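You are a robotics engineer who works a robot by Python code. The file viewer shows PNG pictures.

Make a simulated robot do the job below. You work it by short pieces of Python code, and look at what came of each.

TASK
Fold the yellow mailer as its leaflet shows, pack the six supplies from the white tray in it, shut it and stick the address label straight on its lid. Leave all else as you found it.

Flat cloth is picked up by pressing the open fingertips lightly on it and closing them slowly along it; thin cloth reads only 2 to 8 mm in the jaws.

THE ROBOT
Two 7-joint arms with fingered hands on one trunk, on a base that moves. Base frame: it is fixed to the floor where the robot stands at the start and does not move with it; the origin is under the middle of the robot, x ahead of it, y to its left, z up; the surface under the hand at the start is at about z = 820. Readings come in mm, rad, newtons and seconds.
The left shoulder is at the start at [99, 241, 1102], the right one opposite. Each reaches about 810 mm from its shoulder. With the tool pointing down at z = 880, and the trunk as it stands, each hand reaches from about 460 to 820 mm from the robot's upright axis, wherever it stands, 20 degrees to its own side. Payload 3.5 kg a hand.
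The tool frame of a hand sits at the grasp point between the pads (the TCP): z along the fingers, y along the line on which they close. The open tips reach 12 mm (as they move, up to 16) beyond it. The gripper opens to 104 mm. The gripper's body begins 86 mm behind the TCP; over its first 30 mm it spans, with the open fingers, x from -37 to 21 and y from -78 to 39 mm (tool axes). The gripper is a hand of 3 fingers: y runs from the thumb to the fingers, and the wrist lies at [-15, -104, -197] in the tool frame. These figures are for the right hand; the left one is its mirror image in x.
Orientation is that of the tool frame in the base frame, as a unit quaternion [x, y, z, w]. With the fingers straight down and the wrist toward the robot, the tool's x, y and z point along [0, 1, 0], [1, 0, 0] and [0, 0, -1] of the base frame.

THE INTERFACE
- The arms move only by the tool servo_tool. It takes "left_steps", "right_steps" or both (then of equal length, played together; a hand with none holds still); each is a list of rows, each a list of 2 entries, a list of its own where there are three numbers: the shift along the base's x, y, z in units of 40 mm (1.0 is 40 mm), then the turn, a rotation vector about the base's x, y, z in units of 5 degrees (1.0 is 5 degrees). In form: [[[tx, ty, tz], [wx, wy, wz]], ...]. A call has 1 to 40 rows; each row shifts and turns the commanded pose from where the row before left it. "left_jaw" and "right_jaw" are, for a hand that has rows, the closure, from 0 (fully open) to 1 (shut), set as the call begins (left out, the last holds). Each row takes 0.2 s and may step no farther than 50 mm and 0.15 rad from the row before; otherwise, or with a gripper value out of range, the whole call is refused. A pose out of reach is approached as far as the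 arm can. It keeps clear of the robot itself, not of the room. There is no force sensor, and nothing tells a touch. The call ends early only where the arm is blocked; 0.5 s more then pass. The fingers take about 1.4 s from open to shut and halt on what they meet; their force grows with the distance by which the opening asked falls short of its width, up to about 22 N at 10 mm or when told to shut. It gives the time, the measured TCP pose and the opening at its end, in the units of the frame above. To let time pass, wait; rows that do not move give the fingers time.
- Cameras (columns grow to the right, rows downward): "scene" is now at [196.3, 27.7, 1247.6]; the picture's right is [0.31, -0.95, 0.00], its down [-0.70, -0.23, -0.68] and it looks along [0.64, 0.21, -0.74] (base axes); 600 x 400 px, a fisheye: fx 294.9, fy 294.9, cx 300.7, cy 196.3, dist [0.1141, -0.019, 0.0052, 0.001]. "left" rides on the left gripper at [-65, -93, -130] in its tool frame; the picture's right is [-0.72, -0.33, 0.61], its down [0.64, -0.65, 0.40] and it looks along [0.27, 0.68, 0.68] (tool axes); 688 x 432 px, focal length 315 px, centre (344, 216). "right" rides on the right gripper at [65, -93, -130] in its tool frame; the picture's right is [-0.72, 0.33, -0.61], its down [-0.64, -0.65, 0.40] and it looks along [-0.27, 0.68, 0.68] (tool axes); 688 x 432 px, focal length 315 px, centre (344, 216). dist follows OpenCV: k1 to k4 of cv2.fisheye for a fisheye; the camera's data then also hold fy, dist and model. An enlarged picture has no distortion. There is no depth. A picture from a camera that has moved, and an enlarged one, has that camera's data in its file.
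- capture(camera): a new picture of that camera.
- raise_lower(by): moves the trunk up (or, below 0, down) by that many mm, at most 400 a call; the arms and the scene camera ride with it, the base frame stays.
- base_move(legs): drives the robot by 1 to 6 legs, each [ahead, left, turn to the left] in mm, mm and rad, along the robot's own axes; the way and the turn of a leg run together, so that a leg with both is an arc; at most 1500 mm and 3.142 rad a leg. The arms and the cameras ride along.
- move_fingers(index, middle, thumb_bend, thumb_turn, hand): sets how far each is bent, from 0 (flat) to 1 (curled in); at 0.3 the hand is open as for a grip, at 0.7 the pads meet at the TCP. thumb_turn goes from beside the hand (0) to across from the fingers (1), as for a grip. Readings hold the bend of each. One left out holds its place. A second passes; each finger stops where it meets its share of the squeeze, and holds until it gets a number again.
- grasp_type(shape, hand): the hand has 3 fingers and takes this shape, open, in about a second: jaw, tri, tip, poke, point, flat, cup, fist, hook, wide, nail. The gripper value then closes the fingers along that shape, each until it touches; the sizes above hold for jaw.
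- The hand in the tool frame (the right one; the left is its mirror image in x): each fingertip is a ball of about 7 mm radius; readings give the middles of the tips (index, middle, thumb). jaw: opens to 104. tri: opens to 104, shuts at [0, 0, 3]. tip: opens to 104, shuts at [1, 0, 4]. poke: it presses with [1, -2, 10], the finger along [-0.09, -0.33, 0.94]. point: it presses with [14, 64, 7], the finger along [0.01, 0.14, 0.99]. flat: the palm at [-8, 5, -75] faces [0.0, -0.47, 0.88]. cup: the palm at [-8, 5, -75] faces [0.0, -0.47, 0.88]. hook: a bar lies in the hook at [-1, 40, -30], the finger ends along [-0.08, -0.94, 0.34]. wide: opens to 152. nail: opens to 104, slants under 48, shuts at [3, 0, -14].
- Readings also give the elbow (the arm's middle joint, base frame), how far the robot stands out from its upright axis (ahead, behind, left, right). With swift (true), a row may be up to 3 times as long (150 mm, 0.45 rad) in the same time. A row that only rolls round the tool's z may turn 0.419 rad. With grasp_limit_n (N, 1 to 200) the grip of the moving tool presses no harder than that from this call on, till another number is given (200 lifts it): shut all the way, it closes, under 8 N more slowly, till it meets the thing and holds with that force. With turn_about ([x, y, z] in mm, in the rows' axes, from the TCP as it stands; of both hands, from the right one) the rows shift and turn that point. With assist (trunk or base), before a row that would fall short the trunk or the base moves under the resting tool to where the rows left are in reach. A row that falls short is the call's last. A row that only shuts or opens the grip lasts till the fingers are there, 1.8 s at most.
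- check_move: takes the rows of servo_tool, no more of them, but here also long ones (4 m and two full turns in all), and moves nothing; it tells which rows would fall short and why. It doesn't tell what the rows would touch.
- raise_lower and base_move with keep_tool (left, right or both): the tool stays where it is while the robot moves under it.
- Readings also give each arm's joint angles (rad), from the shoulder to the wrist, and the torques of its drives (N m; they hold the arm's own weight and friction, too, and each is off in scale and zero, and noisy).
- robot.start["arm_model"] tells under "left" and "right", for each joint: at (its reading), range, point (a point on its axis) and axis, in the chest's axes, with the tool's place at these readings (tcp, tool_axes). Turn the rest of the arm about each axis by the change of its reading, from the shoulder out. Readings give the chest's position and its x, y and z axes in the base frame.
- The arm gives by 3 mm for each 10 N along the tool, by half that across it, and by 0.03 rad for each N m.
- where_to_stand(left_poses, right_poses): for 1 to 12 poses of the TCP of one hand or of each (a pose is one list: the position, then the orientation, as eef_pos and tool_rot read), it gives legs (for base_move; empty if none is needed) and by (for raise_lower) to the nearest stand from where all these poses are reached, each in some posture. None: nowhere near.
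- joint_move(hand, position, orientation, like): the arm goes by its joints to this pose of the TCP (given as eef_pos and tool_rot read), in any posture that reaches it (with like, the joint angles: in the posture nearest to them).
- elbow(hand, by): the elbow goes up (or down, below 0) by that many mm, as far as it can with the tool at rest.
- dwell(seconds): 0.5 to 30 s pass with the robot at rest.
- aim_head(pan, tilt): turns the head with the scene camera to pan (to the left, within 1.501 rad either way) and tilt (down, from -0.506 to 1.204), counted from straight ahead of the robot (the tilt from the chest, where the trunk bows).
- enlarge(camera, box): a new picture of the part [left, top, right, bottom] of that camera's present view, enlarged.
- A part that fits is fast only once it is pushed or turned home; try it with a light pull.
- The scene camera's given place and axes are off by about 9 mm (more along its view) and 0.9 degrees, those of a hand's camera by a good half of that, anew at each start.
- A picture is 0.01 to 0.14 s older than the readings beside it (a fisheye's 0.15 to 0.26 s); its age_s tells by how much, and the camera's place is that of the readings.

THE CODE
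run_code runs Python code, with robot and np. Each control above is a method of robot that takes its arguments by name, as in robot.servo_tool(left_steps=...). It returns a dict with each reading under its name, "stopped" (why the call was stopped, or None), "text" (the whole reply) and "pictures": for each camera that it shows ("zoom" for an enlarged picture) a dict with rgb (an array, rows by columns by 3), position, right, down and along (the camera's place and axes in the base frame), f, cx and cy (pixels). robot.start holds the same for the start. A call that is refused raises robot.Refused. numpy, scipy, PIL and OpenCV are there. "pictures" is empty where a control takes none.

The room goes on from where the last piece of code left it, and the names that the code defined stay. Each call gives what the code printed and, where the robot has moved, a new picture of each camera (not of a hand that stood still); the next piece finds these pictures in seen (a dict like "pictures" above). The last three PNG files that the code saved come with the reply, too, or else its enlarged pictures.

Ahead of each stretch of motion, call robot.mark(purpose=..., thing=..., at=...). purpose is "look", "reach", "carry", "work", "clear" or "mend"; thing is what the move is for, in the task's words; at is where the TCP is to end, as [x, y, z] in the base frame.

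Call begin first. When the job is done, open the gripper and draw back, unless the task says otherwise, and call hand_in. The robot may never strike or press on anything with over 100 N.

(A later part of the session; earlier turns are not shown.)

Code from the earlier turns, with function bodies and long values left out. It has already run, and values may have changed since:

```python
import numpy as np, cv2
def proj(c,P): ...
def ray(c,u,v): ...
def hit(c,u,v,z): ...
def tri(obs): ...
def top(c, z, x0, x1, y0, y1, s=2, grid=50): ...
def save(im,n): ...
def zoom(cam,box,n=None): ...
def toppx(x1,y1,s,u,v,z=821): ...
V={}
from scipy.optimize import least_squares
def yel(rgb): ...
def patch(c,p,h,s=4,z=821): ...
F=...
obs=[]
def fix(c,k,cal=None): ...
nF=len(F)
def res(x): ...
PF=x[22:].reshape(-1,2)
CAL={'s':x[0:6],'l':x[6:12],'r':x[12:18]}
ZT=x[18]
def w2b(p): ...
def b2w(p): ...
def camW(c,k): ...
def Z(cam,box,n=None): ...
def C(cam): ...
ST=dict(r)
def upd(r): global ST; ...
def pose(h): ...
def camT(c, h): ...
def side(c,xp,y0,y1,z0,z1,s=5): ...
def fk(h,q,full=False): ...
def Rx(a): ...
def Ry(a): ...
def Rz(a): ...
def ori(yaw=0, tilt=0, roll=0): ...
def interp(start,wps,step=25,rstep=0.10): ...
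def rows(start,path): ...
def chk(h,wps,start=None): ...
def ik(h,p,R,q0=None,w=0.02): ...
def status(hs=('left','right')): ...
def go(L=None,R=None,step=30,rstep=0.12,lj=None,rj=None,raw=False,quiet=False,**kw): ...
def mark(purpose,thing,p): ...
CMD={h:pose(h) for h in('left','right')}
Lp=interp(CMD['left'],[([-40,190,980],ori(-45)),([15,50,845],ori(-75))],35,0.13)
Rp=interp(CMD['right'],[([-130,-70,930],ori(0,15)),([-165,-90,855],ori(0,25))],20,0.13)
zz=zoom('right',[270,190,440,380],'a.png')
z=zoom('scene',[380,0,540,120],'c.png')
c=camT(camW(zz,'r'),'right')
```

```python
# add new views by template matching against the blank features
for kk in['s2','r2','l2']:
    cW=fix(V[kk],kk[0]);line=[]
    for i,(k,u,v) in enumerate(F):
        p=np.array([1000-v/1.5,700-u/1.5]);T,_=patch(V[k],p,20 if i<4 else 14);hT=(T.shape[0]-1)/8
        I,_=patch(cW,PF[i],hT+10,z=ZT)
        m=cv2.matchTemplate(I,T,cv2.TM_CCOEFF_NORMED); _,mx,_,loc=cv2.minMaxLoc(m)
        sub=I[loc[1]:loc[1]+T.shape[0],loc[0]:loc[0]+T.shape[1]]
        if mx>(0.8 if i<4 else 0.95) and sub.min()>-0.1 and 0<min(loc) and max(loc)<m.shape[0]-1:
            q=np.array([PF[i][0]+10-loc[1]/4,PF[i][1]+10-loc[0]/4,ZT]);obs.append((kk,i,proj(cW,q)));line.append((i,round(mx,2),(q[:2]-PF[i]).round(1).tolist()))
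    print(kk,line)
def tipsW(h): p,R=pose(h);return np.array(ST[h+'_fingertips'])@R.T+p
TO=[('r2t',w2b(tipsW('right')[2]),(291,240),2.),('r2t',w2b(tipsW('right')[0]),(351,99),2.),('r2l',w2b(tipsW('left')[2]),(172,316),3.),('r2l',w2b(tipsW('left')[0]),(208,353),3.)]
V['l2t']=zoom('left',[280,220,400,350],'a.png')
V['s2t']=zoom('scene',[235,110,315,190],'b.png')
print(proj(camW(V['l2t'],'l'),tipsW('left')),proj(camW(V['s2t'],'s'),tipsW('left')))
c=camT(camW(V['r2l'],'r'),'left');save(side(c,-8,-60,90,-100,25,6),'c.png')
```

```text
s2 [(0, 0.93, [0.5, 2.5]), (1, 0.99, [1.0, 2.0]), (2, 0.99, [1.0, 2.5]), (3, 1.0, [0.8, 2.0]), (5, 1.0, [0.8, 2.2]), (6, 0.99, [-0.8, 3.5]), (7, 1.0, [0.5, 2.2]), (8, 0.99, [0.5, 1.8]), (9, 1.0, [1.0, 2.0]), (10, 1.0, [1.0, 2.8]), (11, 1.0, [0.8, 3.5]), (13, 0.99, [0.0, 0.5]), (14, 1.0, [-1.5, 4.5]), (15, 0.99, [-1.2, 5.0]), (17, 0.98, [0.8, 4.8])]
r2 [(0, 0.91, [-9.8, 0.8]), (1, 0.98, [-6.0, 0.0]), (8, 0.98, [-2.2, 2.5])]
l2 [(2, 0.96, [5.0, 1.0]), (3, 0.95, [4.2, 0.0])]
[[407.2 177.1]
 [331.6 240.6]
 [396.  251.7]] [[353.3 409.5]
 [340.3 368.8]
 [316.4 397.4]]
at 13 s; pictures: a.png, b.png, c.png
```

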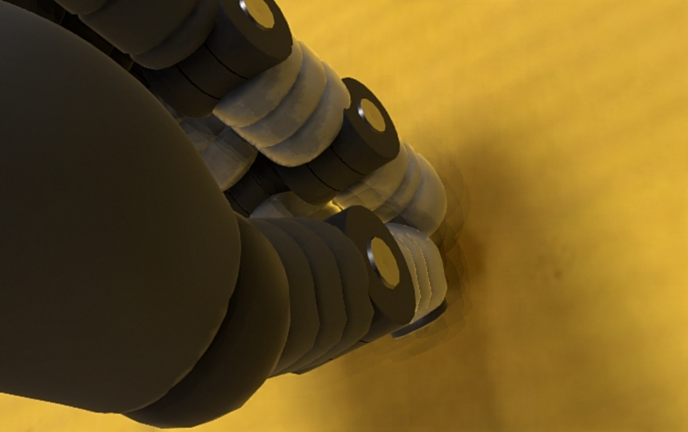

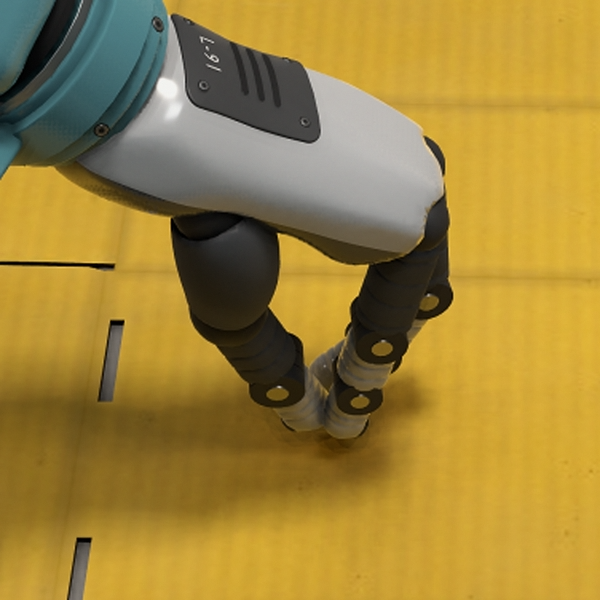

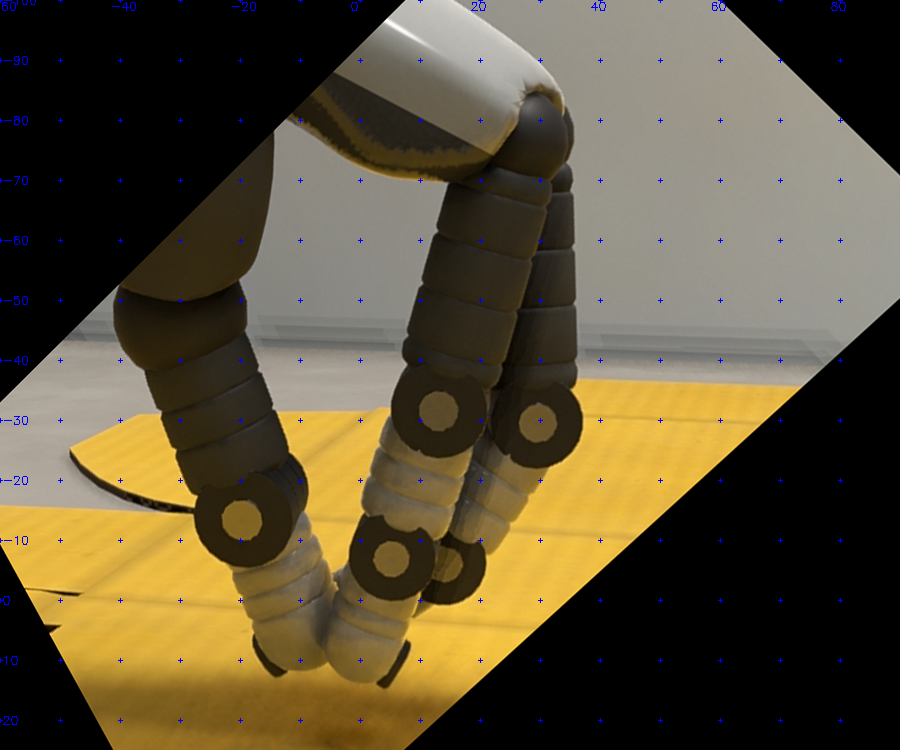

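```python
TO+=[('l2t',w2b(tipsW('left')[0]),(407,192),4.),('s2t',w2b(tipsW('left')[0]),(346,420),2.),('s2t',w2b(tipsW('left')[2]),(308,412),2.)]
def BA():
    global CAL,ZT,PF
    ks=sorted(set([o[0] for o in obs]+[t[0] for t in TO]));grp=sorted(set(k[:2] for k in ks));ng=len(grp)
    def res(x):
        cal={'s':x[0:6],'l':x[6:12],'r':x[12:18]};z=x[18];b=x[19:22];P=np.c_[x[22:22+2*nF].reshape(-1,2),np.full(nF,z)]
        e=x[22+2*nF:].reshape(-1,6)
        Cc={k:fix(V[k],k[0],{k[0]:cal[k[0]]+e[grp.index(k[:2])]}) for k in ks}
        o=[]
        for k,i,uv in obs:
            p=P[i].copy()
            if k[1]=='0':
                d=p[:2]-[570,330];p[:2]+=b[:2]+b[2]*np.array([-d[1],d[0]])
            o+=list((proj(Cc[k],p)-uv)/0.7)
        for k,p,uv,s in TO: o+=list((proj(Cc[k],p)-uv)/s)
        o+=list(x[0:3]/[5,5,9])+list(x[3:6]/0.01)+list(x[6:9]/3.2)+list(x[9:12]/0.0055)+list(x[12:15]/3.2)+list(x[15:18]/0.0055)+[(z-822)/10]+list(b/[3,3,0.005])+list((e/[.5,.5,.5,.001,.001,.001]).ravel())
        return np.array(o)
    x0=np.r_[CAL['s'],CAL['l'],CAL['r'],ZT,0,0,0,PF.ravel(),np.zeros(6*ng)]
    sol=least_squares(res,x0,loss='soft_l1',x_scale='jac',max_nfev=40);x=sol.x
    cov=np.linalg.inv(sol.jac.T@sol.jac)
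    with np.printoptions(precision=3): print(np.sqrt(np.mean(sol.fun[:2*len(obs)]**2))*0.7,sol.fun[2*len(obs):2*len(obs)+2*len(TO)],'\n',x[:18].reshape(3,6),x[18:22],np.sqrt(np.diag(cov))[:24])
    PF=x[22:22+2*nF].reshape(-1,2);CAL={'s':x[0:6],'l':x[6:12],'r':x[12:18]};ZT=x[18]
    print(b2w(np.c_[PF,np.zeros(nF)])[:9,:2].round(1).tolist())
BA()
c=camT(camW(V['r2t'],'r'),'right')
def hitp(c,u,v,ax,val):
    d=ray(c,u,v);return c['position']+d*(val-c['position'][ax])/d[ax]
for xp in(8,10,12):print(hitp(c,236,318,0,xp))
print(hitp(c,291,240,0,1.4))
```

```text
0.2732926885701896 [-0.072  0.303  0.272  0.241  1.048 -0.285 -0.636  0.933 -0.14   0.29  -0.837 -0.067 -0.292 -2.026] 
 [[  0.285   0.38  -16.735   0.008   0.005  -0.001]
 [  0.146  -1.811   6.017   0.015   0.002   0.005]
 [  4.773   3.457  -1.846   0.007  -0.003   0.002]] [822.565  -0.279   1.701   0.   ] [1.145 0.984 1.339 0.002 0.002 0.002 0.974 0.974 1.27  0.003 0.003 0.002 0.903 0.792 1.004 0.003 0.003 0.002 0.587 0.799 0.938 0.001 0.875 0.511]
[[48.6, 124.7], [-40.3, 125.1], [47.8, -125.6], [-41.9, -125.8], [82.6, 302.2], [-74.5, 302.4], [154.4, 207.2], [-146.3, 208.2], [-157.1, 2.9]]
[  8.  -43.9 -19. ]
[ 10.  -45.9 -23.4]
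[ 12.  -48.  -27.8]
[  1.4 -21.1 -13.3]
at 13 s; pictures: none, as the robot has not moved
```

```python
c=Z('right',[120,170,235,245],'a.png')
im=c['rgb'].astype(int)
for u in(30,420,520,620):
    col=im[:,u];s=col.sum(1);d=np.where(s<130)[0]
    if len(d):
        v0,v1=d.min(),d.max()+1;p=hit(c,u,v0,ZT)
        # lower edge: same X
        q=hitp(c,u,v1,0,p[0]);print(u,v0,v1,p,q)
mark('work','yellow mailer',[15,50,832])
for z in(835,833,831.5):
    r=go(L=[([15,50,z],ori(-75))],step=6)
```

```text
30 65 98 [-166.    17.2  822.6] [-166.    15.8  819.9]
420 357 389 [-166.2  -21.5  822.6] [-166.2  -23.3  819.8]
left p [15.1, 49.9, 834.8] err [0.1, -0.1, -0.2] [0.1, 0.1, 0.1] w 0.0 bend [0.71, 0.72, 0.72, 1.0]
   tipsW [[9.1, 44.9, 831.4], [26.1, 52.5, 832.5], [15.9, 52.5, 833.5]] tipsT [[-7.1, 3.3, 3.4], [11.3, 0.3, 2.3], [1.4, -2.3, 1.3]]
   q [1.02, 0.23, -0.88, 1.06, 1.23, -1.15, -0.84] tq [9.34, -1.05, 5.3, 4.34, 0.34, 0.4, 0.07] elb [-243.0, 288.0, 1041.0]
left p [14.9, 50.5, 834.5] err [-0.1, 0.5, 1.5] [0.1, 0.1, 0.1] w 0.0 bend [0.71, 0.72, 0.72, 1.0]
   tipsW [[8.9, 45.5, 831.1], [25.9, 53.2, 832.2], [15.6, 53.1, 833.2]] tipsT [[-7.1, 3.3, 3.4], [11.3, 0.3, 2.3], [1.4, -2.3, 1.3]]
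   q [1.02, 0.23, -0.88, 1.06, 1.24, -1.15, -0.84] tq [8.79, -0.97, 4.71, 3.67, 0.27, 0.38, 0.0] elb [-243.0, 288.0, 1041.0]
left p [14.7, 50.5, 834.4] err [-0.3, 0.5, 2.9] [0.0, 0.0, 0.1] w 0.0 bend [0.71, 0.72, 0.72, 1.0]
   tipsW [[8.7, 45.4, 831.0], [24.8, 52.1, 831.4], [15.4, 53.1, 833.1]] tipsT [[-7.1, 3.3, 3.4], [10.2, 1.1, 3.0], [1.4, -2.3, 1.3]]
   q [1.02, 0.23, -0.88, 1.06, 1.23, -1.15, -0.84] tq [7.65, -0.64, 3.7, 3.88, 0.27, 0.06, 0.12] elb [-245.0, 288.0, 1044.0]
at 14 s; pictures: scene, left, a.png
```

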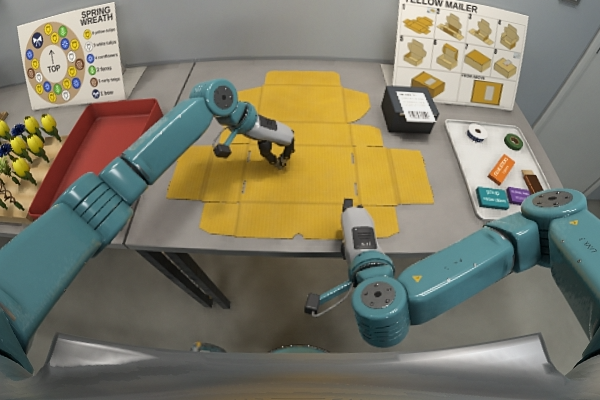

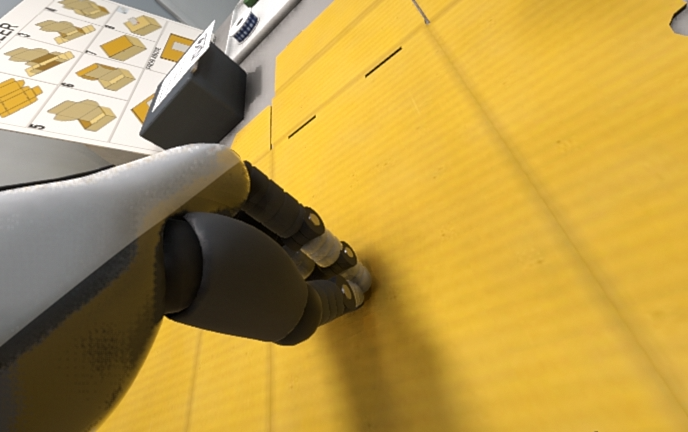

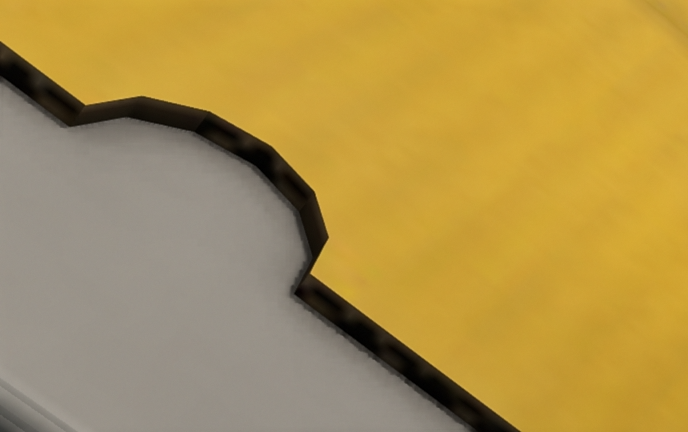

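```python
def tcp_for(tipW,R,tipT): return np.asarray(tipW,float)-R@np.asarray(tipT,float)
mark('reach','front wall of the mailer',[-123,-90,846])
R=ori(0,15);TH=np.array([0,-60,2.])
r=go(L=[([15,50,829],ori(-75))],R=[(tcp_for([-180,-90,836],R,TH),R)]*1+[(tcp_for([-180,-90,835],R,TH),R)]*4,step=8,rj=0.0)
TH=np.array(ST['right_fingertips'][2])
for z in(829,826.5):
    r=go(R=[(tcp_for([-178,-90,z],R,TH),R)],step=6)
z=zoom('right',[200,310,360,410],'a.png')
```

```text
left p [14.2, 49.0, 835.2] err [-0.8, -1.0, 6.2] [-0.3, 0.1, 0.1] w 0.0 bend [0.71, 0.72, 0.72, 1.0]
   tipsW [[7.7, 45.8, 831.0], [24.4, 50.6, 832.2], [15.0, 51.6, 833.9]] tipsT [[-7.1, 1.4, 4.2], [10.2, 1.1, 3.0], [1.4, -2.3, 1.3]]
   q [1.02, 0.22, -0.88, 1.05, 1.24, -1.15, -0.85] tq [6.69, -0.2, 2.22, 2.32, -0.16, 0.17, -0.05] elb [-245.0, 285.0, 1041.0]
right p [-122.0, -89.1, 853.6] err [0.5, 0.9, 1.1] [-0.1, -0.2, -0.1] w 91.9 bend [0.31, 0.93, 0.34, 0.97]
   tipsW [[-65.7, -90.2, 866.5], [-137.7, -98.5, 898.0], [-179.9, -88.7, 837.4]] tipsT [[-1.0, 57.7, 2.3], [-9.5, -3.5, -46.9], [0.3, -60.1, 0.5]]
   q [1.18, 0.55, -1.83, 2.18, 0.02, -1.62, 1.8] tq [9.68, 0.44, 4.74, 3.11, -0.72, -0.12, 0.07] elb [-245.0, -375.0, 1075.0]
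right p [-120.1, -90.5, 845.8] err [-0.0, -0.2, 0.8] [-0.1, -0.2, -0.1] w 91.9 bend [0.31, 0.93, 0.34, 0.97]
   tipsW [[-63.8, -91.6, 858.7], [-135.8, -99.9, 890.2], [-178.0, -90.2, 829.6]] tipsT [[-1.0, 57.7, 2.3], [-9.5, -3.5, -46.9], [0.3, -60.1, 0.5]]
   q [1.17, 0.55, -1.83, 2.16, 0.0, -1.6, 1.8] tq [9.54, 0.95, 4.58, 2.64, -0.72, -0.04, 0.08] elb [-250.0, -378.0, 1071.0]
right p [-119.3, -90.8, 845.1] err [0.8, -0.5, 2.6] [0.0, -0.0, -0.1] w 91.9 bend [0.31, 0.93, 0.34, 0.97]
   tipsW [[-63.0, -91.8, 857.8], [-134.8, -100.3, 889.5], [-177.2, -90.4, 829.0]] tipsT [[-1.0, 57.7, 2.3], [-9.5, -3.5, -46.9], [0.3, -60.1, 0.5]]
   q [1.16, 0.55, -1.83, 2.15, 0.0, -1.6, 1.8] tq [9.79, 1.13, 4.65, 2.36, -0.49, -0.01, 0.02] elb [-247.0, -378.0, 1073.0]
at 18 s; pictures: scene, right, a.png
```

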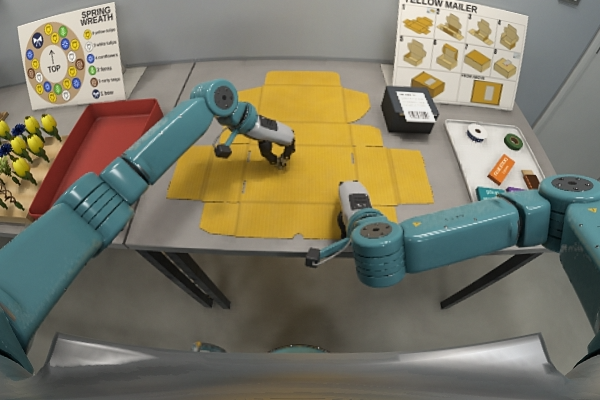

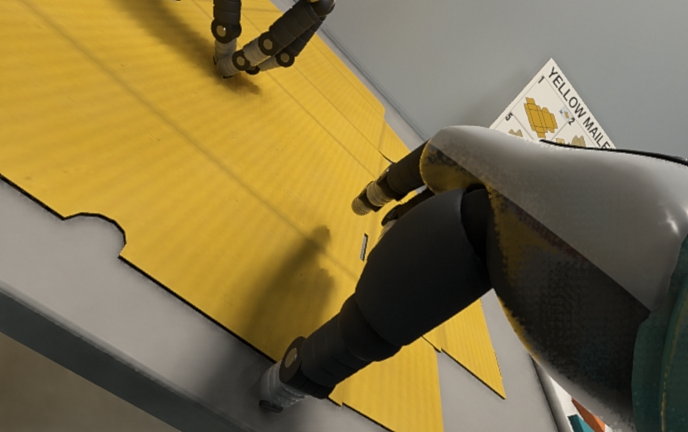

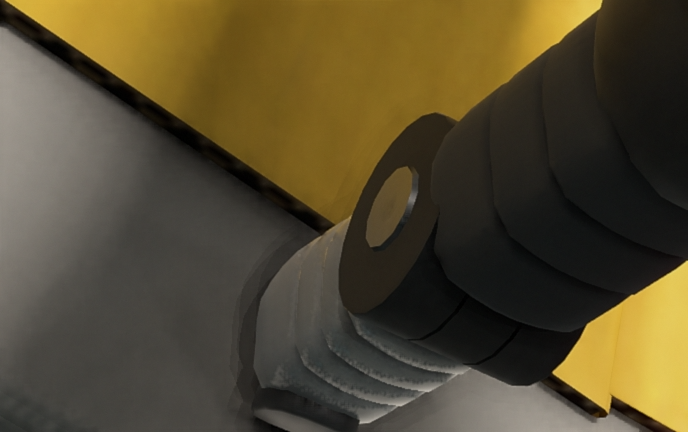

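```python
c=camT(camW(z,'r'),'right');print(hitp(c,392,207,0,8.3),TH)
mark('work','front wall of the mailer',[-110,-90,870])
R=ori(0,15)
r=go(R=[(tcp_for([-166,-90,826.5],R,TH),R)],step=4)
z=zoom('right',[200,310,360,410],'a.png')
P=[]
for t,xx,zz_ in[(20,-165.5,827.5),(25,-165,829),(30,-165,831),(35,-165,834),(35,-164.5,838),(35,-164,842)]:
    R=ori(0,t);P.append((tcp_for([xx,-90,zz_],R,TH),R))
r=go(R=P,raw=True)
z=zoom('right',[200,310,360,410],'b.png')
```

```text
[  8.3 -54.5 -16.7] [  0.3 -60.1   0.5]
right p [-111.0, -90.3, 843.9] err [-2.9, 0.0, 1.4] [-0.1, 0.5, 0.1] w 87.7 bend [0.31, 0.93, 0.38, 0.97]
   tipsW [[-54.5, -91.1, 856.1], [-126.1, -99.7, 888.4], [-168.4, -91.1, 828.4]] tipsT [[-1.0, 57.7, 2.3], [-9.5, -3.5, -46.9], [-0.7, -59.5, 0.6]]
   q [1.18, 0.56, -1.82, 2.13, 0.03, -1.56, 1.78] tq [10.66, 0.96, 4.94, 1.07, -1.0, -0.13, 0.09] elb [-249.0, -376.0, 1077.0]
right p [-115.3, -90.7, 878.3] err [-0.2, -0.4, 1.4] [0.1, -0.2, 0.2] w 92.2 bend [0.31, 0.93, 0.34, 0.97]
   tipsW [[-66.8, -91.6, 909.6], [-145.1, -100.3, 914.6], [-163.2, -90.5, 842.6]] tipsT [[-1.0, 57.7, 2.3], [-9.5, -3.5, -46.9], [0.3, -59.8, 1.6]]
   q [1.13, 0.52, -1.98, 2.18, -0.43, -1.78, 1.87] tq [9.08, 0.09, 4.57, 2.88, -0.73, -0.16, 0.06] elb [-252.0, -369.0, 1058.0]
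at 22 s; pictures: scene, right, a.png, b.png
```

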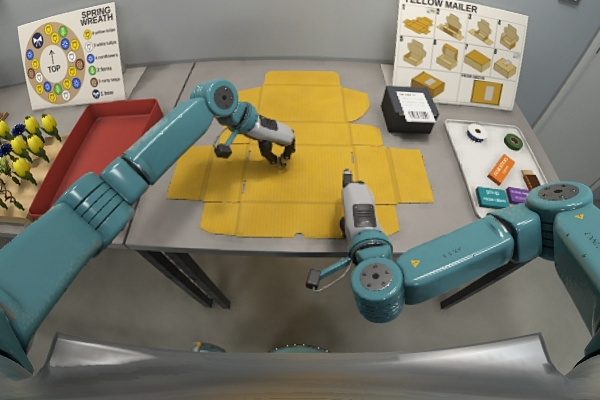

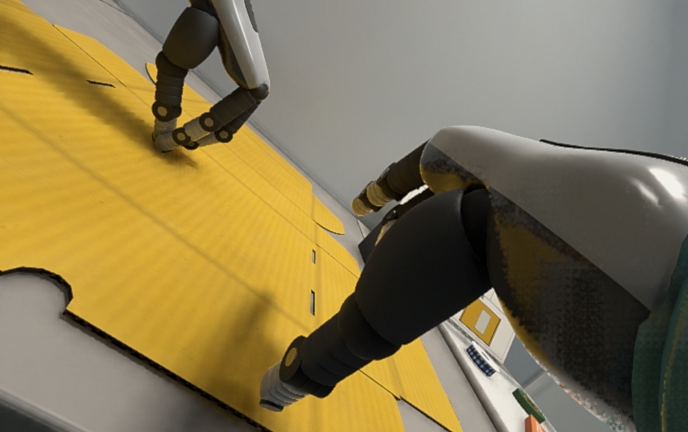

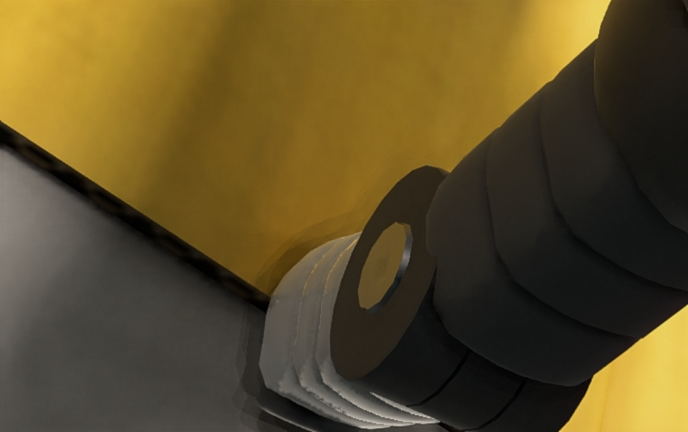

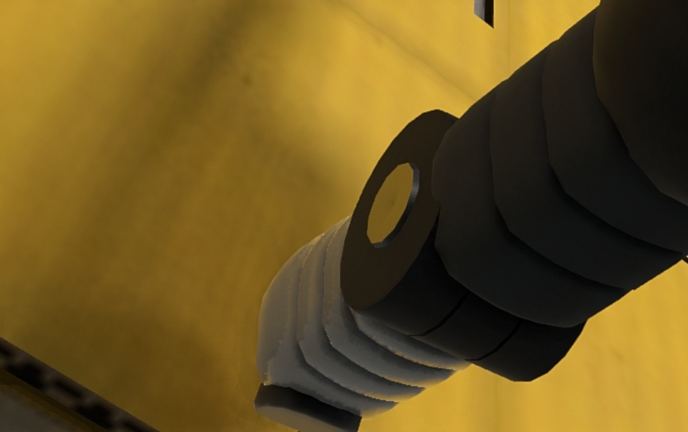

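```python
def slots(c,cen=(3.5,-0.4),rot=0,z=823):
    out=[]
    for sx in(44.5,-44.5):
        for sy in(125.3,-125.3):
            p=np.array(cen)+(Rz(rot)@[sx,sy,0])[:2]
            I,_=patch(c,p,28,z=z);T=np.ones((int(44*4)+1,int(16*4)+1),np.float32);T[20:-20,23:-23]=0
            m=cv2.matchTemplate(I,T,cv2.TM_CCOEFF_NORMED);_,mx,_,loc=cv2.minMaxLoc(m)
            out.append((round(mx,2),round(p[0]+28-(loc[1]+88)/4,1),round(p[1]+28-(loc[0]+32)/4,1)))
    return out
print(slots(camW(V['s2'],'s')));print(slots(Z('scene',[160,50,440,260])))
mark('mend','front wall of the mailer',[-150,-90,830])
R=ori(0,15)
r=go(R=[(tcp_for([-181,-90,845],R,[0,-38,-9]),R)]+[(tcp_for([-181,-90,844.5],R,[0,-38,-9]),R)]*2,step=12,rj=0.42)
z=zoom('right',[230,250,390,400],'a.png')
```

```text
[(0.89, np.float64(46.2), np.float64(124.6)), (0.92, np.float64(45.5), np.float64(-124.7)), (0.93, np.float64(-42.2), np.float64(125.1)), (0.93, np.float64(-43.8), np.float64(-124.2))]
[(0.87, np.float64(49.0), np.float64(124.1)), (0.92, np.float64(49.0), np.float64(-125.7)), (0.93, np.float64(-40.0), np.float64(124.1)), (0.22, np.float64(-38.8), np.float64(-141.2))]
right p [-141.2, -92.5, 846.3] err [0.7, -2.5, 0.7] [-0.1, -0.0, -0.1] w 60.4 bend [0.51, 0.93, 0.38, 1.0]
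   tipsW [[-106.9, -93.4, 860.8], [-156.8, -101.9, 890.7], [-179.5, -92.3, 840.8]] tipsT [[-0.9, 36.9, -5.1], [-9.5, -3.5, -46.9], [0.2, -38.4, -4.6]]
   q [1.14, 0.56, -1.84, 2.22, -0.04, -1.67, 1.8] tq [9.91, 1.25, 4.75, 3.15, -0.73, -0.06, 0.05] elb [-252.0, -381.0, 1063.0]
at 25 s; pictures: scene, right, a.png
```

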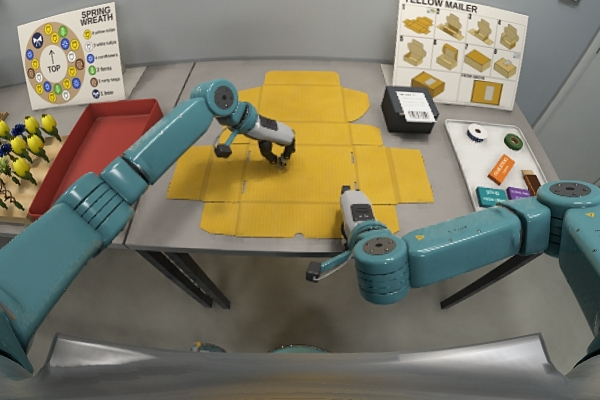

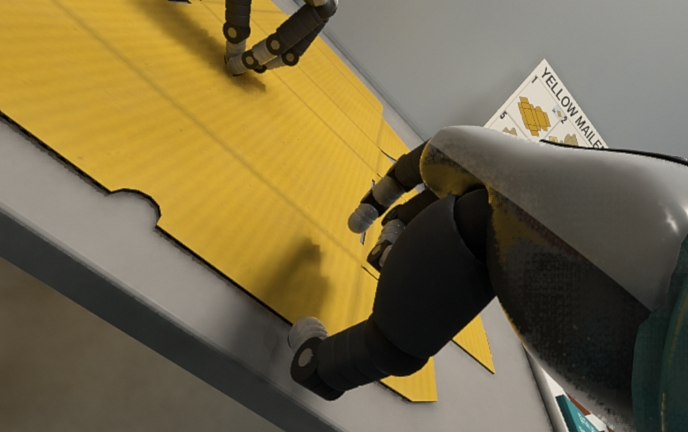

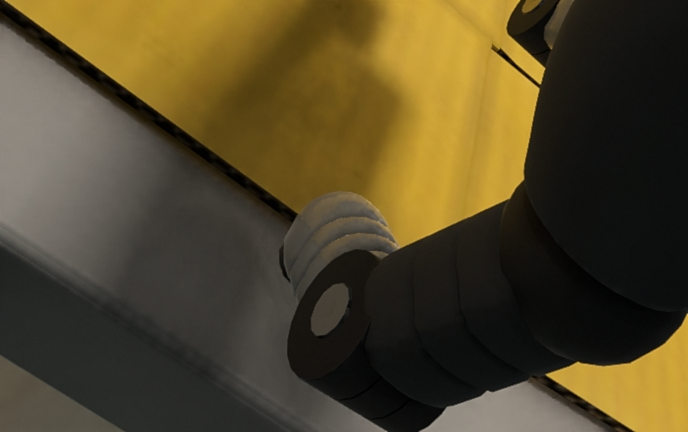

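```python
cw=camW(z,'r');c=camT(cw,'right');pin=hitp(c,330,310,0,8.3);TH=np.array(ST['right_fingertips'][2]);d=TH-pin
print(pin,TH,np.degrees(np.arctan2(d[1],d[2])),np.hypot(d[1],d[2]))
print(hitp(c,282,262,0,4.5),hit(cw,150,112,823),hit(cw,280,203,823))
z2=zoom('right',[275,300,345,360],'a.png')
status(('left',))
```

```text
[  8.3 -54.9 -28.2] [  0.2 -38.4  -4.6] 34.98802791230469 28.828508699740123
[  4.5 -41.7   1.8] [-164.   -60.2  823. ] [-163.5  -88.8  823. ]
left p [14.8, 48.8, 835.2] err [-0.2, -1.2, 6.2] [-0.4, 0.0, 0.2] w 0.0 bend [0.71, 0.72, 0.73, 1.0]
   tipsW [[8.3, 45.6, 831.0], [24.9, 50.4, 832.2], [15.5, 51.4, 833.9]] tipsT [[-7.1, 1.4, 4.2], [10.2, 1.1, 3.0], [1.4, -2.3, 1.3]]
   q [1.02, 0.22, -0.88, 1.05, 1.24, -1.14, -0.85] tq [6.77, -0.11, 2.06, 2.24, -0.12, -0.09, 0.0] elb [-244.0, 284.0, 1037.0]
at 25 s; pictures: a.png
```

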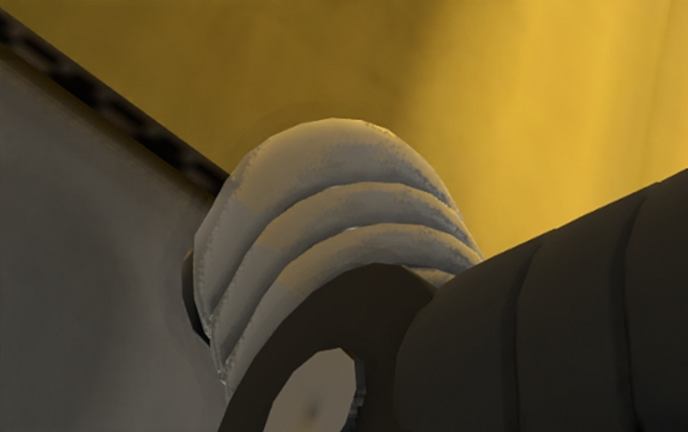

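```python
c=camT(camW(z2,'r'),'right');print(hitp(c,335,258,0,0.3))
mark('work','front wall of the mailer',[-128,-90,840])
R=ori(0,25)
r=go(L=[([15,50,827],ori(-75))],R=[(tcp_for([-177,-90,833],R,TH),R),(tcp_for([-176,-90,826],R,TH),R)],step=5)
z=zoom('right',[265,290,365,370],'a.png')
r=go(R=[(tcp_for([-165,-90,826],R,TH),R)],step=3)
z=zoom('right',[265,290,365,370],'b.png')
```

```text
[  0.3 -38.1  -6.6]
left p [15.7, 48.7, 833.1] err [0.7, -1.3, 6.1] [-0.3, -0.3, 0.1] w 0.0 bend [0.71, 0.72, 0.73, 1.0]
   tipsW [[9.6, 44.6, 829.9], [25.8, 50.3, 830.1], [16.4, 51.3, 831.8]] tipsT [[-6.9, 2.4, 3.2], [10.2, 1.1, 3.0], [1.4, -2.3, 1.3]]
   q [1.02, 0.23, -0.88, 1.05, 1.23, -1.14, -0.84] tq [5.63, 0.11, 0.88, 1.4, -0.35, -0.26, -0.06] elb [-243.0, 286.0, 1042.0]
right p [-139.1, -90.9, 839.4] err [0.2, -0.7, 1.3] [0.0, 0.0, 0.0] w 60.4 bend [0.51, 0.93, 0.38, 1.0]
   tipsW [[-107.8, -91.8, 859.6], [-162.0, -100.4, 880.4], [-175.3, -91.1, 828.4]] tipsT [[-0.9, 36.9, -5.1], [-9.5, -3.5, -46.9], [-0.2, -37.5, -5.3]]
   q [1.09, 0.52, -1.95, 2.17, -0.3, -1.72, 1.88] tq [9.11, 1.38, 4.24, 2.82, -0.49, -0.07, 0.06] elb [-258.0, -373.0, 1052.0]
right p [-129.9, -88.9, 840.8] err [-1.6, 1.3, 2.7] [-0.0, 0.4, 0.0] w 60.4 bend [0.51, 0.93, 0.38, 1.0]
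   tipsW [[-98.5, -89.8, 860.8], [-152.6, -98.4, 882.0], [-168.5, -89.4, 829.3]] tipsT [[-0.9, 36.9, -5.1], [-9.5, -3.5, -46.9], [-0.5, -39.9, -5.6]]
   q [1.1, 0.53, -1.93, 2.15, -0.27, -1.69, 1.87] tq [10.47, 1.79, 5.06, 1.3, -1.07, -0.23, 0.09] elb [-258.0, -371.0, 1049.0]
at 28 s; pictures: scene, right, a.png, b.png
```

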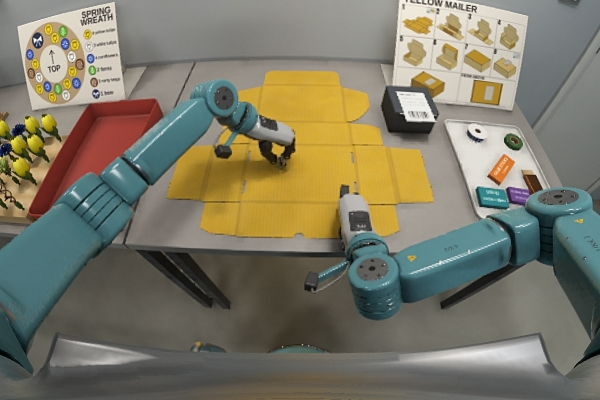

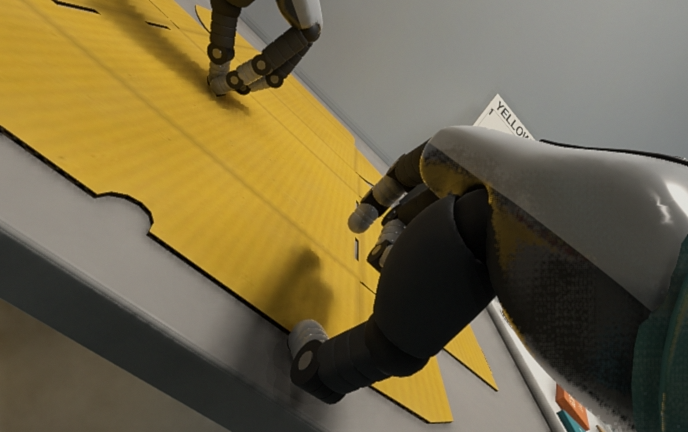

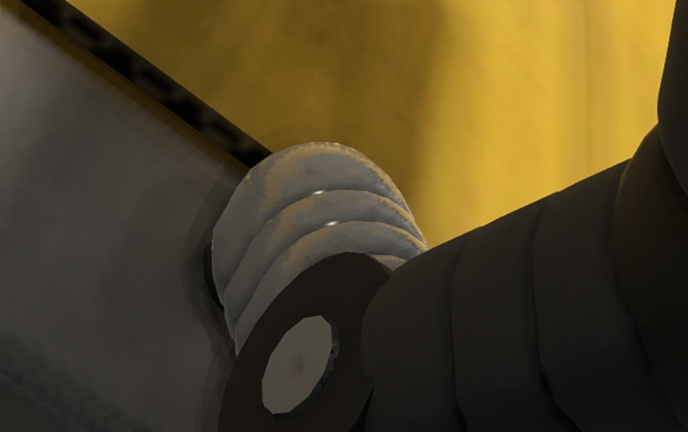

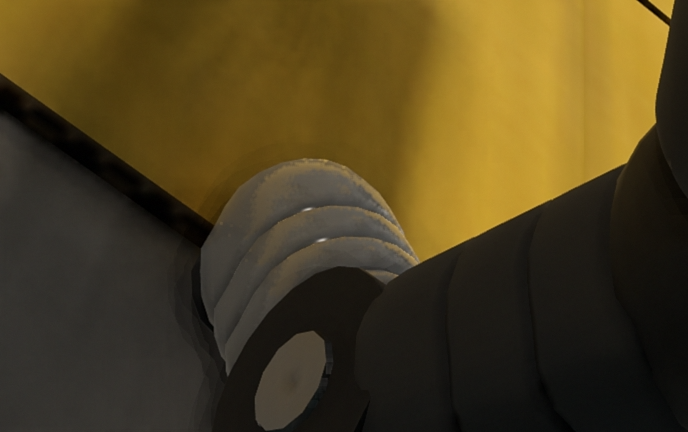

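```python
P=[]
for t,xx,zz_ in[(28,-164,826.5),(31,-163.5,827.5),(34,-163.5,829),(37,-163.5,831),(38,-163.5,833.5),(38,-163.5,836)]:
    R=ori(0,t);P.append((tcp_for([xx,-90,zz_],R,TH),R))
r=go(R=P,raw=True)
z=zoom('right',[215,260,375,400],'a.png')
```

```text
right p [-129.7, -91.7, 858.2] err [0.7, -1.5, 2.2] [-0.1, 0.2, -0.3] w 59.7 bend [0.51, 0.93, 0.38, 1.0]
   tipsW [[-103.7, -92.7, 884.9], [-161.3, -100.9, 893.1], [-162.2, -91.8, 840.4]] tipsT [[-0.9, 36.9, -5.1], [-9.5, -3.5, -46.9], [-0.2, -36.6, -5.9]]
   q [1.02, 0.5, -1.99, 2.12, -0.58, -1.8, 1.87] tq [8.91, 0.71, 3.84, 3.67, -0.86, -0.22, 0.1] elb [-269.0, -366.0, 1033.0]
at 29 s; pictures: scene, right, a.png
```

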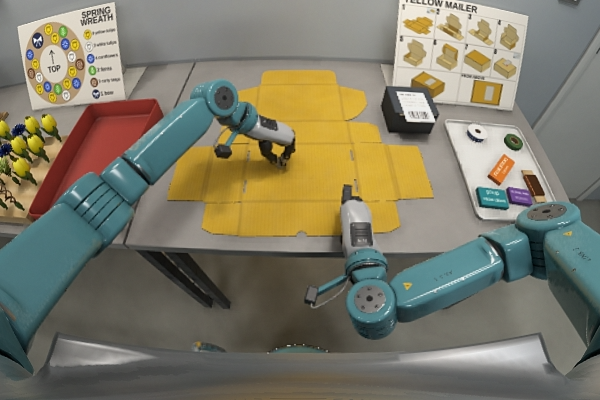

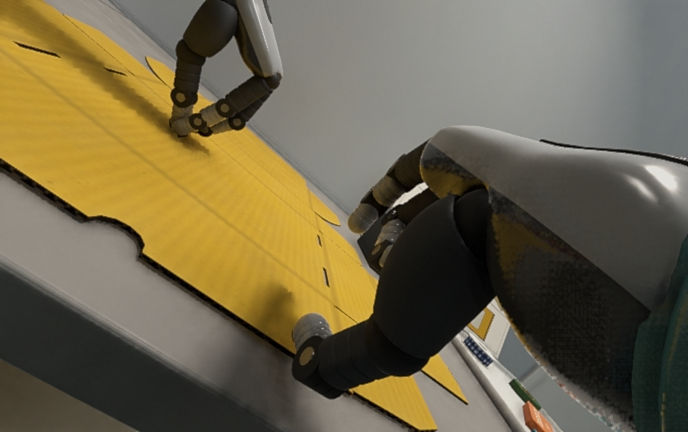

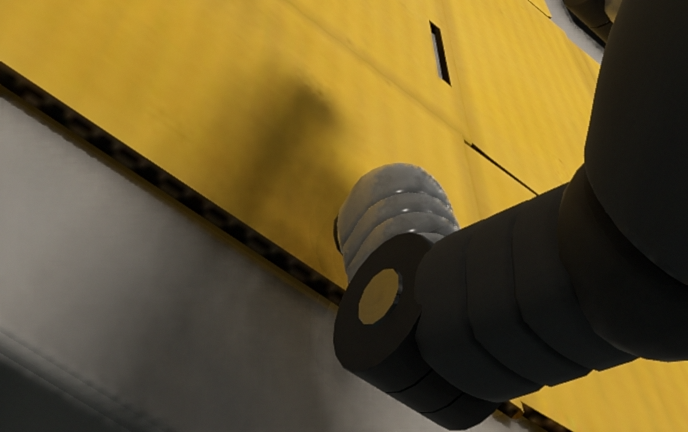

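```python
c=Z('scene',[160,50,440,260]);print(slots(c,cen=(7,0)))
im=top(c,823,-230,440,-330,330,1.6,100);save(im,'a.png')
c=C('right');print([hit(c,u,v,820).round(1).tolist() for u,v in[(0,272),(130,355),(240,425)]])
```

```text
[(0.87, np.float64(49.5), np.float64(125.3)), (0.91, np.float64(57.0), np.float64(-124.6)), (0.92, np.float64(-39.0), np.float64(123.0)), (0.92, np.float64(-32.8), np.float64(-126.8))]
[[-196.1, 3.1, 820.0], [-198.1, -36.5, 820.0], [-200.1, -77.1, 820.0]]
at 29 s; pictures: a.png
```

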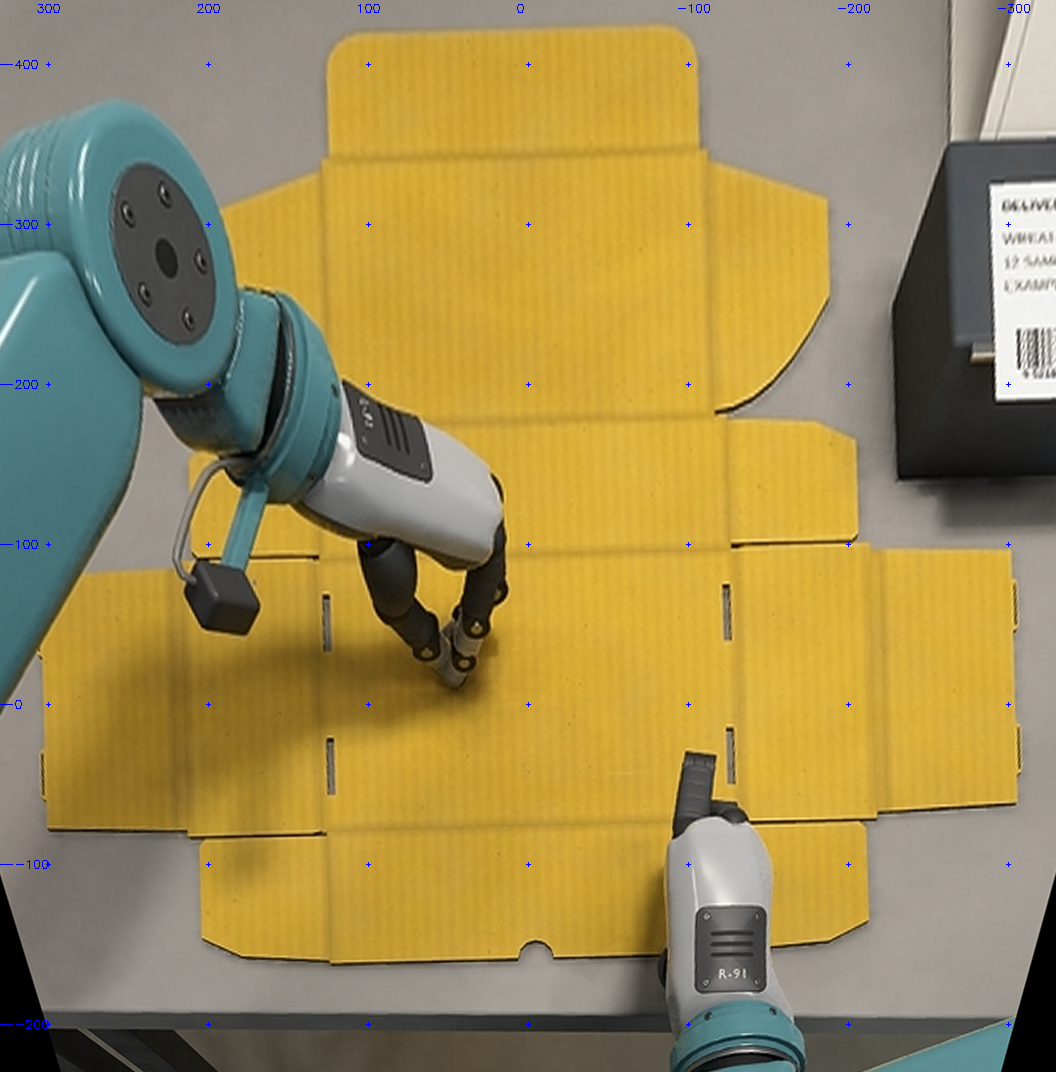

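```python
TH=np.array([0,-38,-5.5])
def wallpt(Xc,th,r,off=9,Y=-50):
    a=np.radians(th);return np.array([Xc-r*np.cos(a)-off*np.sin(a),Y,821.5+r*np.sin(a)-off*np.cos(a)])
for Xc,tl in[(-145,35),(-145,25),(-75,30)]:
    W=[(tcp_for([Xc-110,-60,835],ori(0,tl),TH),ori(0,tl)),(tcp_for([Xc-100,-60,806],ori(0,tl),TH),ori(0,tl)),(tcp_for([Xc-73,-60,806],ori(0,tl),TH),ori(0,tl))]
    for th,t in[(30,25),(60,20),(90,15),(125,10)]: W.append((tcp_for(wallpt(Xc,th,70),ori(0,t),TH),ori(0,t)))
    print(chk('right',W)['text']);print(ik('right',*W[1])[0].round(2).tolist(),fk('right',ik('right',*W[1])[0],True)[2][[3,5]])
print(b2w(ST['chest position']))
```

```text
right hand would fall short: row 1, 2, 4, 5 (row 1: the arm would meet the robot's body; short by 47.0 mm and 0.017 rad; another posture of the arm reaches the last pose; with assist the robot looks for a place from which the rows are in reach)
right fingertips at the last pose, as now bent (base frame): [[520.0, 294.0, 898.0], [472.0, 302.0, 932.0], [452.0, 319.0, 886.0]]
[0.05, 0.42, -1.23, 2.08, -1.15, -1.33, 1.39] [[-491.  -342.8  928.1]
 [-409.4  -75.1  925. ]]
right hand would fall short: row 1, 2, 4 (row 1: the arm would meet the robot's body; short by 45.0 mm and 0.105 rad; another posture of the arm reaches the last pose; with assist the robot looks for a place from which the rows are in reach)
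right fingertips at the last pose, as now bent (base frame): [[520.0, 294.0, 898.0], [472.0, 302.0, 932.0], [452.0, 319.0, 886.0]]
[0.06, 0.4, -1.15, 2.15, -0.91, -1.36, 1.23] [[-484.9 -335.7  925.6]
 [-386.2  -75.1  951.7]]
every row is in reach
right fingertips at the last pose, as now bent (base frame): [[586.0, 270.0, 898.0], [538.0, 278.0, 932.0], [517.0, 295.0, 886.0]]
[0.29, 0.41, -1.2, 2.02, -0.81, -1.34, 1.34] [[-420.2 -339.4  933.3]
 [-328.4  -75.1  938.9]]
[-504.6   -3.6 1216.7]
at 29 s; pictures: scene
```

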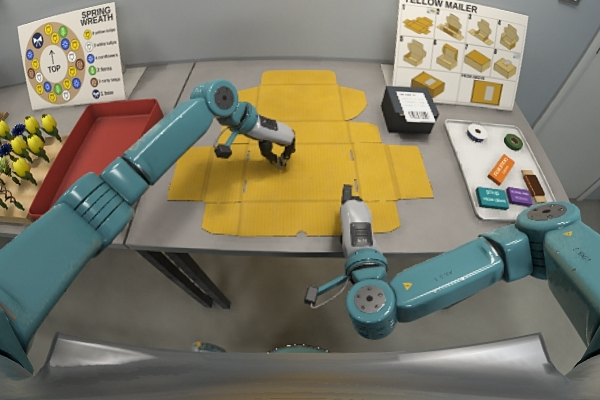

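```python
mark('mend','yellow mailer',[15,70,830])
r=go(L=[([15,50,843],ori(-75))],step=16,quiet=True)
r=go(L=[([15,70,843],ori(-75))]+[([15,70,842],ori(-75))]*3,step=7,lj=0.0,quiet=True)
r=go(L=[([15,70,830],ori(-75))],step=6)
mark('work','yellow mailer',[-55,70,830])
h0=ST['robot x, y, heading']
r=upd(robot.base_move(legs=[[-70,0,0]]));print(r['stopped'],h0,r['robot x, y, heading'])
d=b2w([*r['robot x, y, heading'][:2],0])-b2w([*h0[:2],0]);print(d)
CMD={h:(CMD[h][0]+d,CMD[h][1]) for h in CMD};status()
c=Z('scene',[160,50,440,260]);print(slots(c,cen=(-61,-1),rot=1.5))
```

```text
left p [13.9, 69.6, 833.7] err [-1.1, -0.4, 3.7] [-0.5, -0.3, -0.0] w 101.0 bend [0.3, 0.31, 0.3, 0.97]
   tipsW [[23.6, 11.4, 832.0], [38.7, 16.5, 831.6], [-1.6, 126.1, 830.6]] tipsT [[-5.6, 58.7, 2.3], [10.3, 57.7, 2.7], [-0.3, -58.6, 2.5]]
   q [1.0, 0.27, -0.86, 1.08, 1.25, -1.16, -0.87] tq [7.5, -0.12, 3.68, 3.39, 0.01, 0.29, 0.1] elb [-246.0, 302.0, 1034.0]
None [56.1, 511.9, -0.337] [-5.7, 534.2, -0.336]
[-65.7  -0.3   0. ]
left p [-56.1, 66.8, 834.2] err [-5.4, -2.8, 4.2] [-0.7, -0.5, -0.0] w 101.9 bend [0.3, 0.3, 0.3, 0.97]
   tipsW [[-46.3, 8.7, 832.7], [-32.0, 11.9, 830.2], [-71.5, 123.3, 830.9]] tipsT [[-5.6, 58.7, 2.3], [9.0, 59.2, 4.9], [-0.3, -58.6, 2.5]]
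   q [1.0, 0.27, -0.86, 1.08, 1.25, -1.16, -0.88] tq [7.83, 0.64, 3.5, 2.8, -0.24, 0.17, 0.03] elb [-318.0, 300.0, 1038.0]
right p [-198.0, -91.6, 856.9] err [-1.9, -1.1, 0.9] [-0.1, -0.1, -0.1] w 60.0 bend [0.51, 0.93, 0.38, 1.0]
   tipsW [[-172.1, -92.5, 883.7], [-229.7, -101.0, 891.7], [-232.1, -91.7, 838.5]] tipsT [[-0.9, 36.9, -5.1], [-9.5, -3.5, -46.9], [-0.1, -38.2, -6.5]]
   q [1.02, 0.5, -1.99, 2.12, -0.58, -1.8, 1.87] tq [8.71, 0.35, 3.91, 3.33, -0.79, -0.2, 0.1] elb [-335.0, -363.0, 1033.0]
[(0.34, np.float64(-25.8), np.float64(132.2)), (0.59, np.float64(-19.2), np.float64(-126.6)), (0.0, np.float64(-114.8), np.float64(103.6)), (0.26, np.float64(-108.2), np.float64(-113.9))]
at 33 s; pictures: scene, right, left, 088_zoom.png
```

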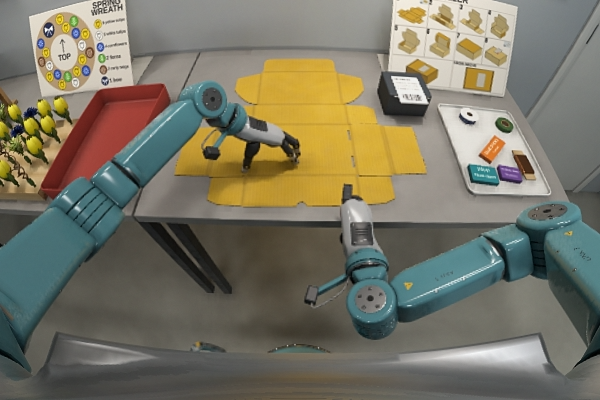

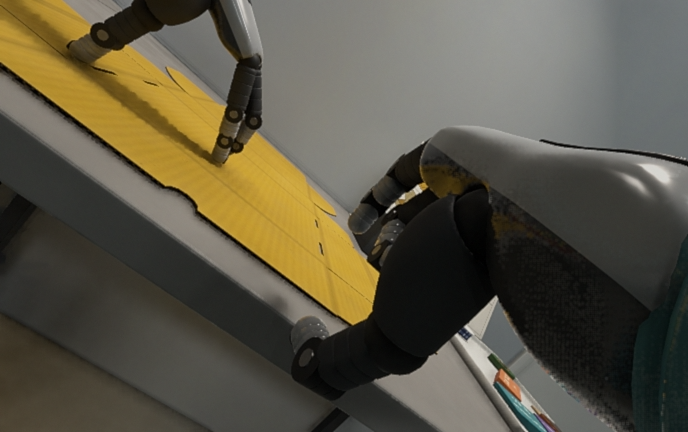

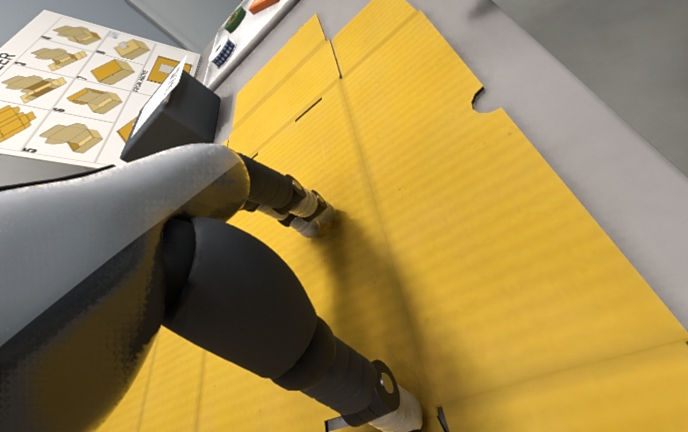

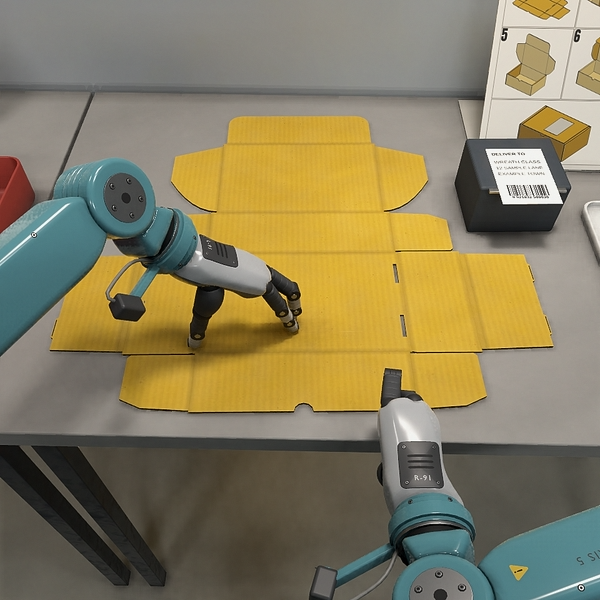

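```python
print(slots(c,cen=(8,-1),rot=1.5))
D1=Z('scene',[365,55,445,135],'a.png')
save(V['r0']['rgb'],'b.png')
save(V['l2']['rgb'],'c.png')
```

```text
[(0.22, np.float64(51.0), np.float64(107.9)), (0.91, np.float64(57.8), np.float64(-124.3)), (0.39, np.float64(-41.8), np.float64(132.1)), (0.92, np.float64(-32.0), np.float64(-126.7))]
at 33 s; pictures: a.png, b.png, c.png
```

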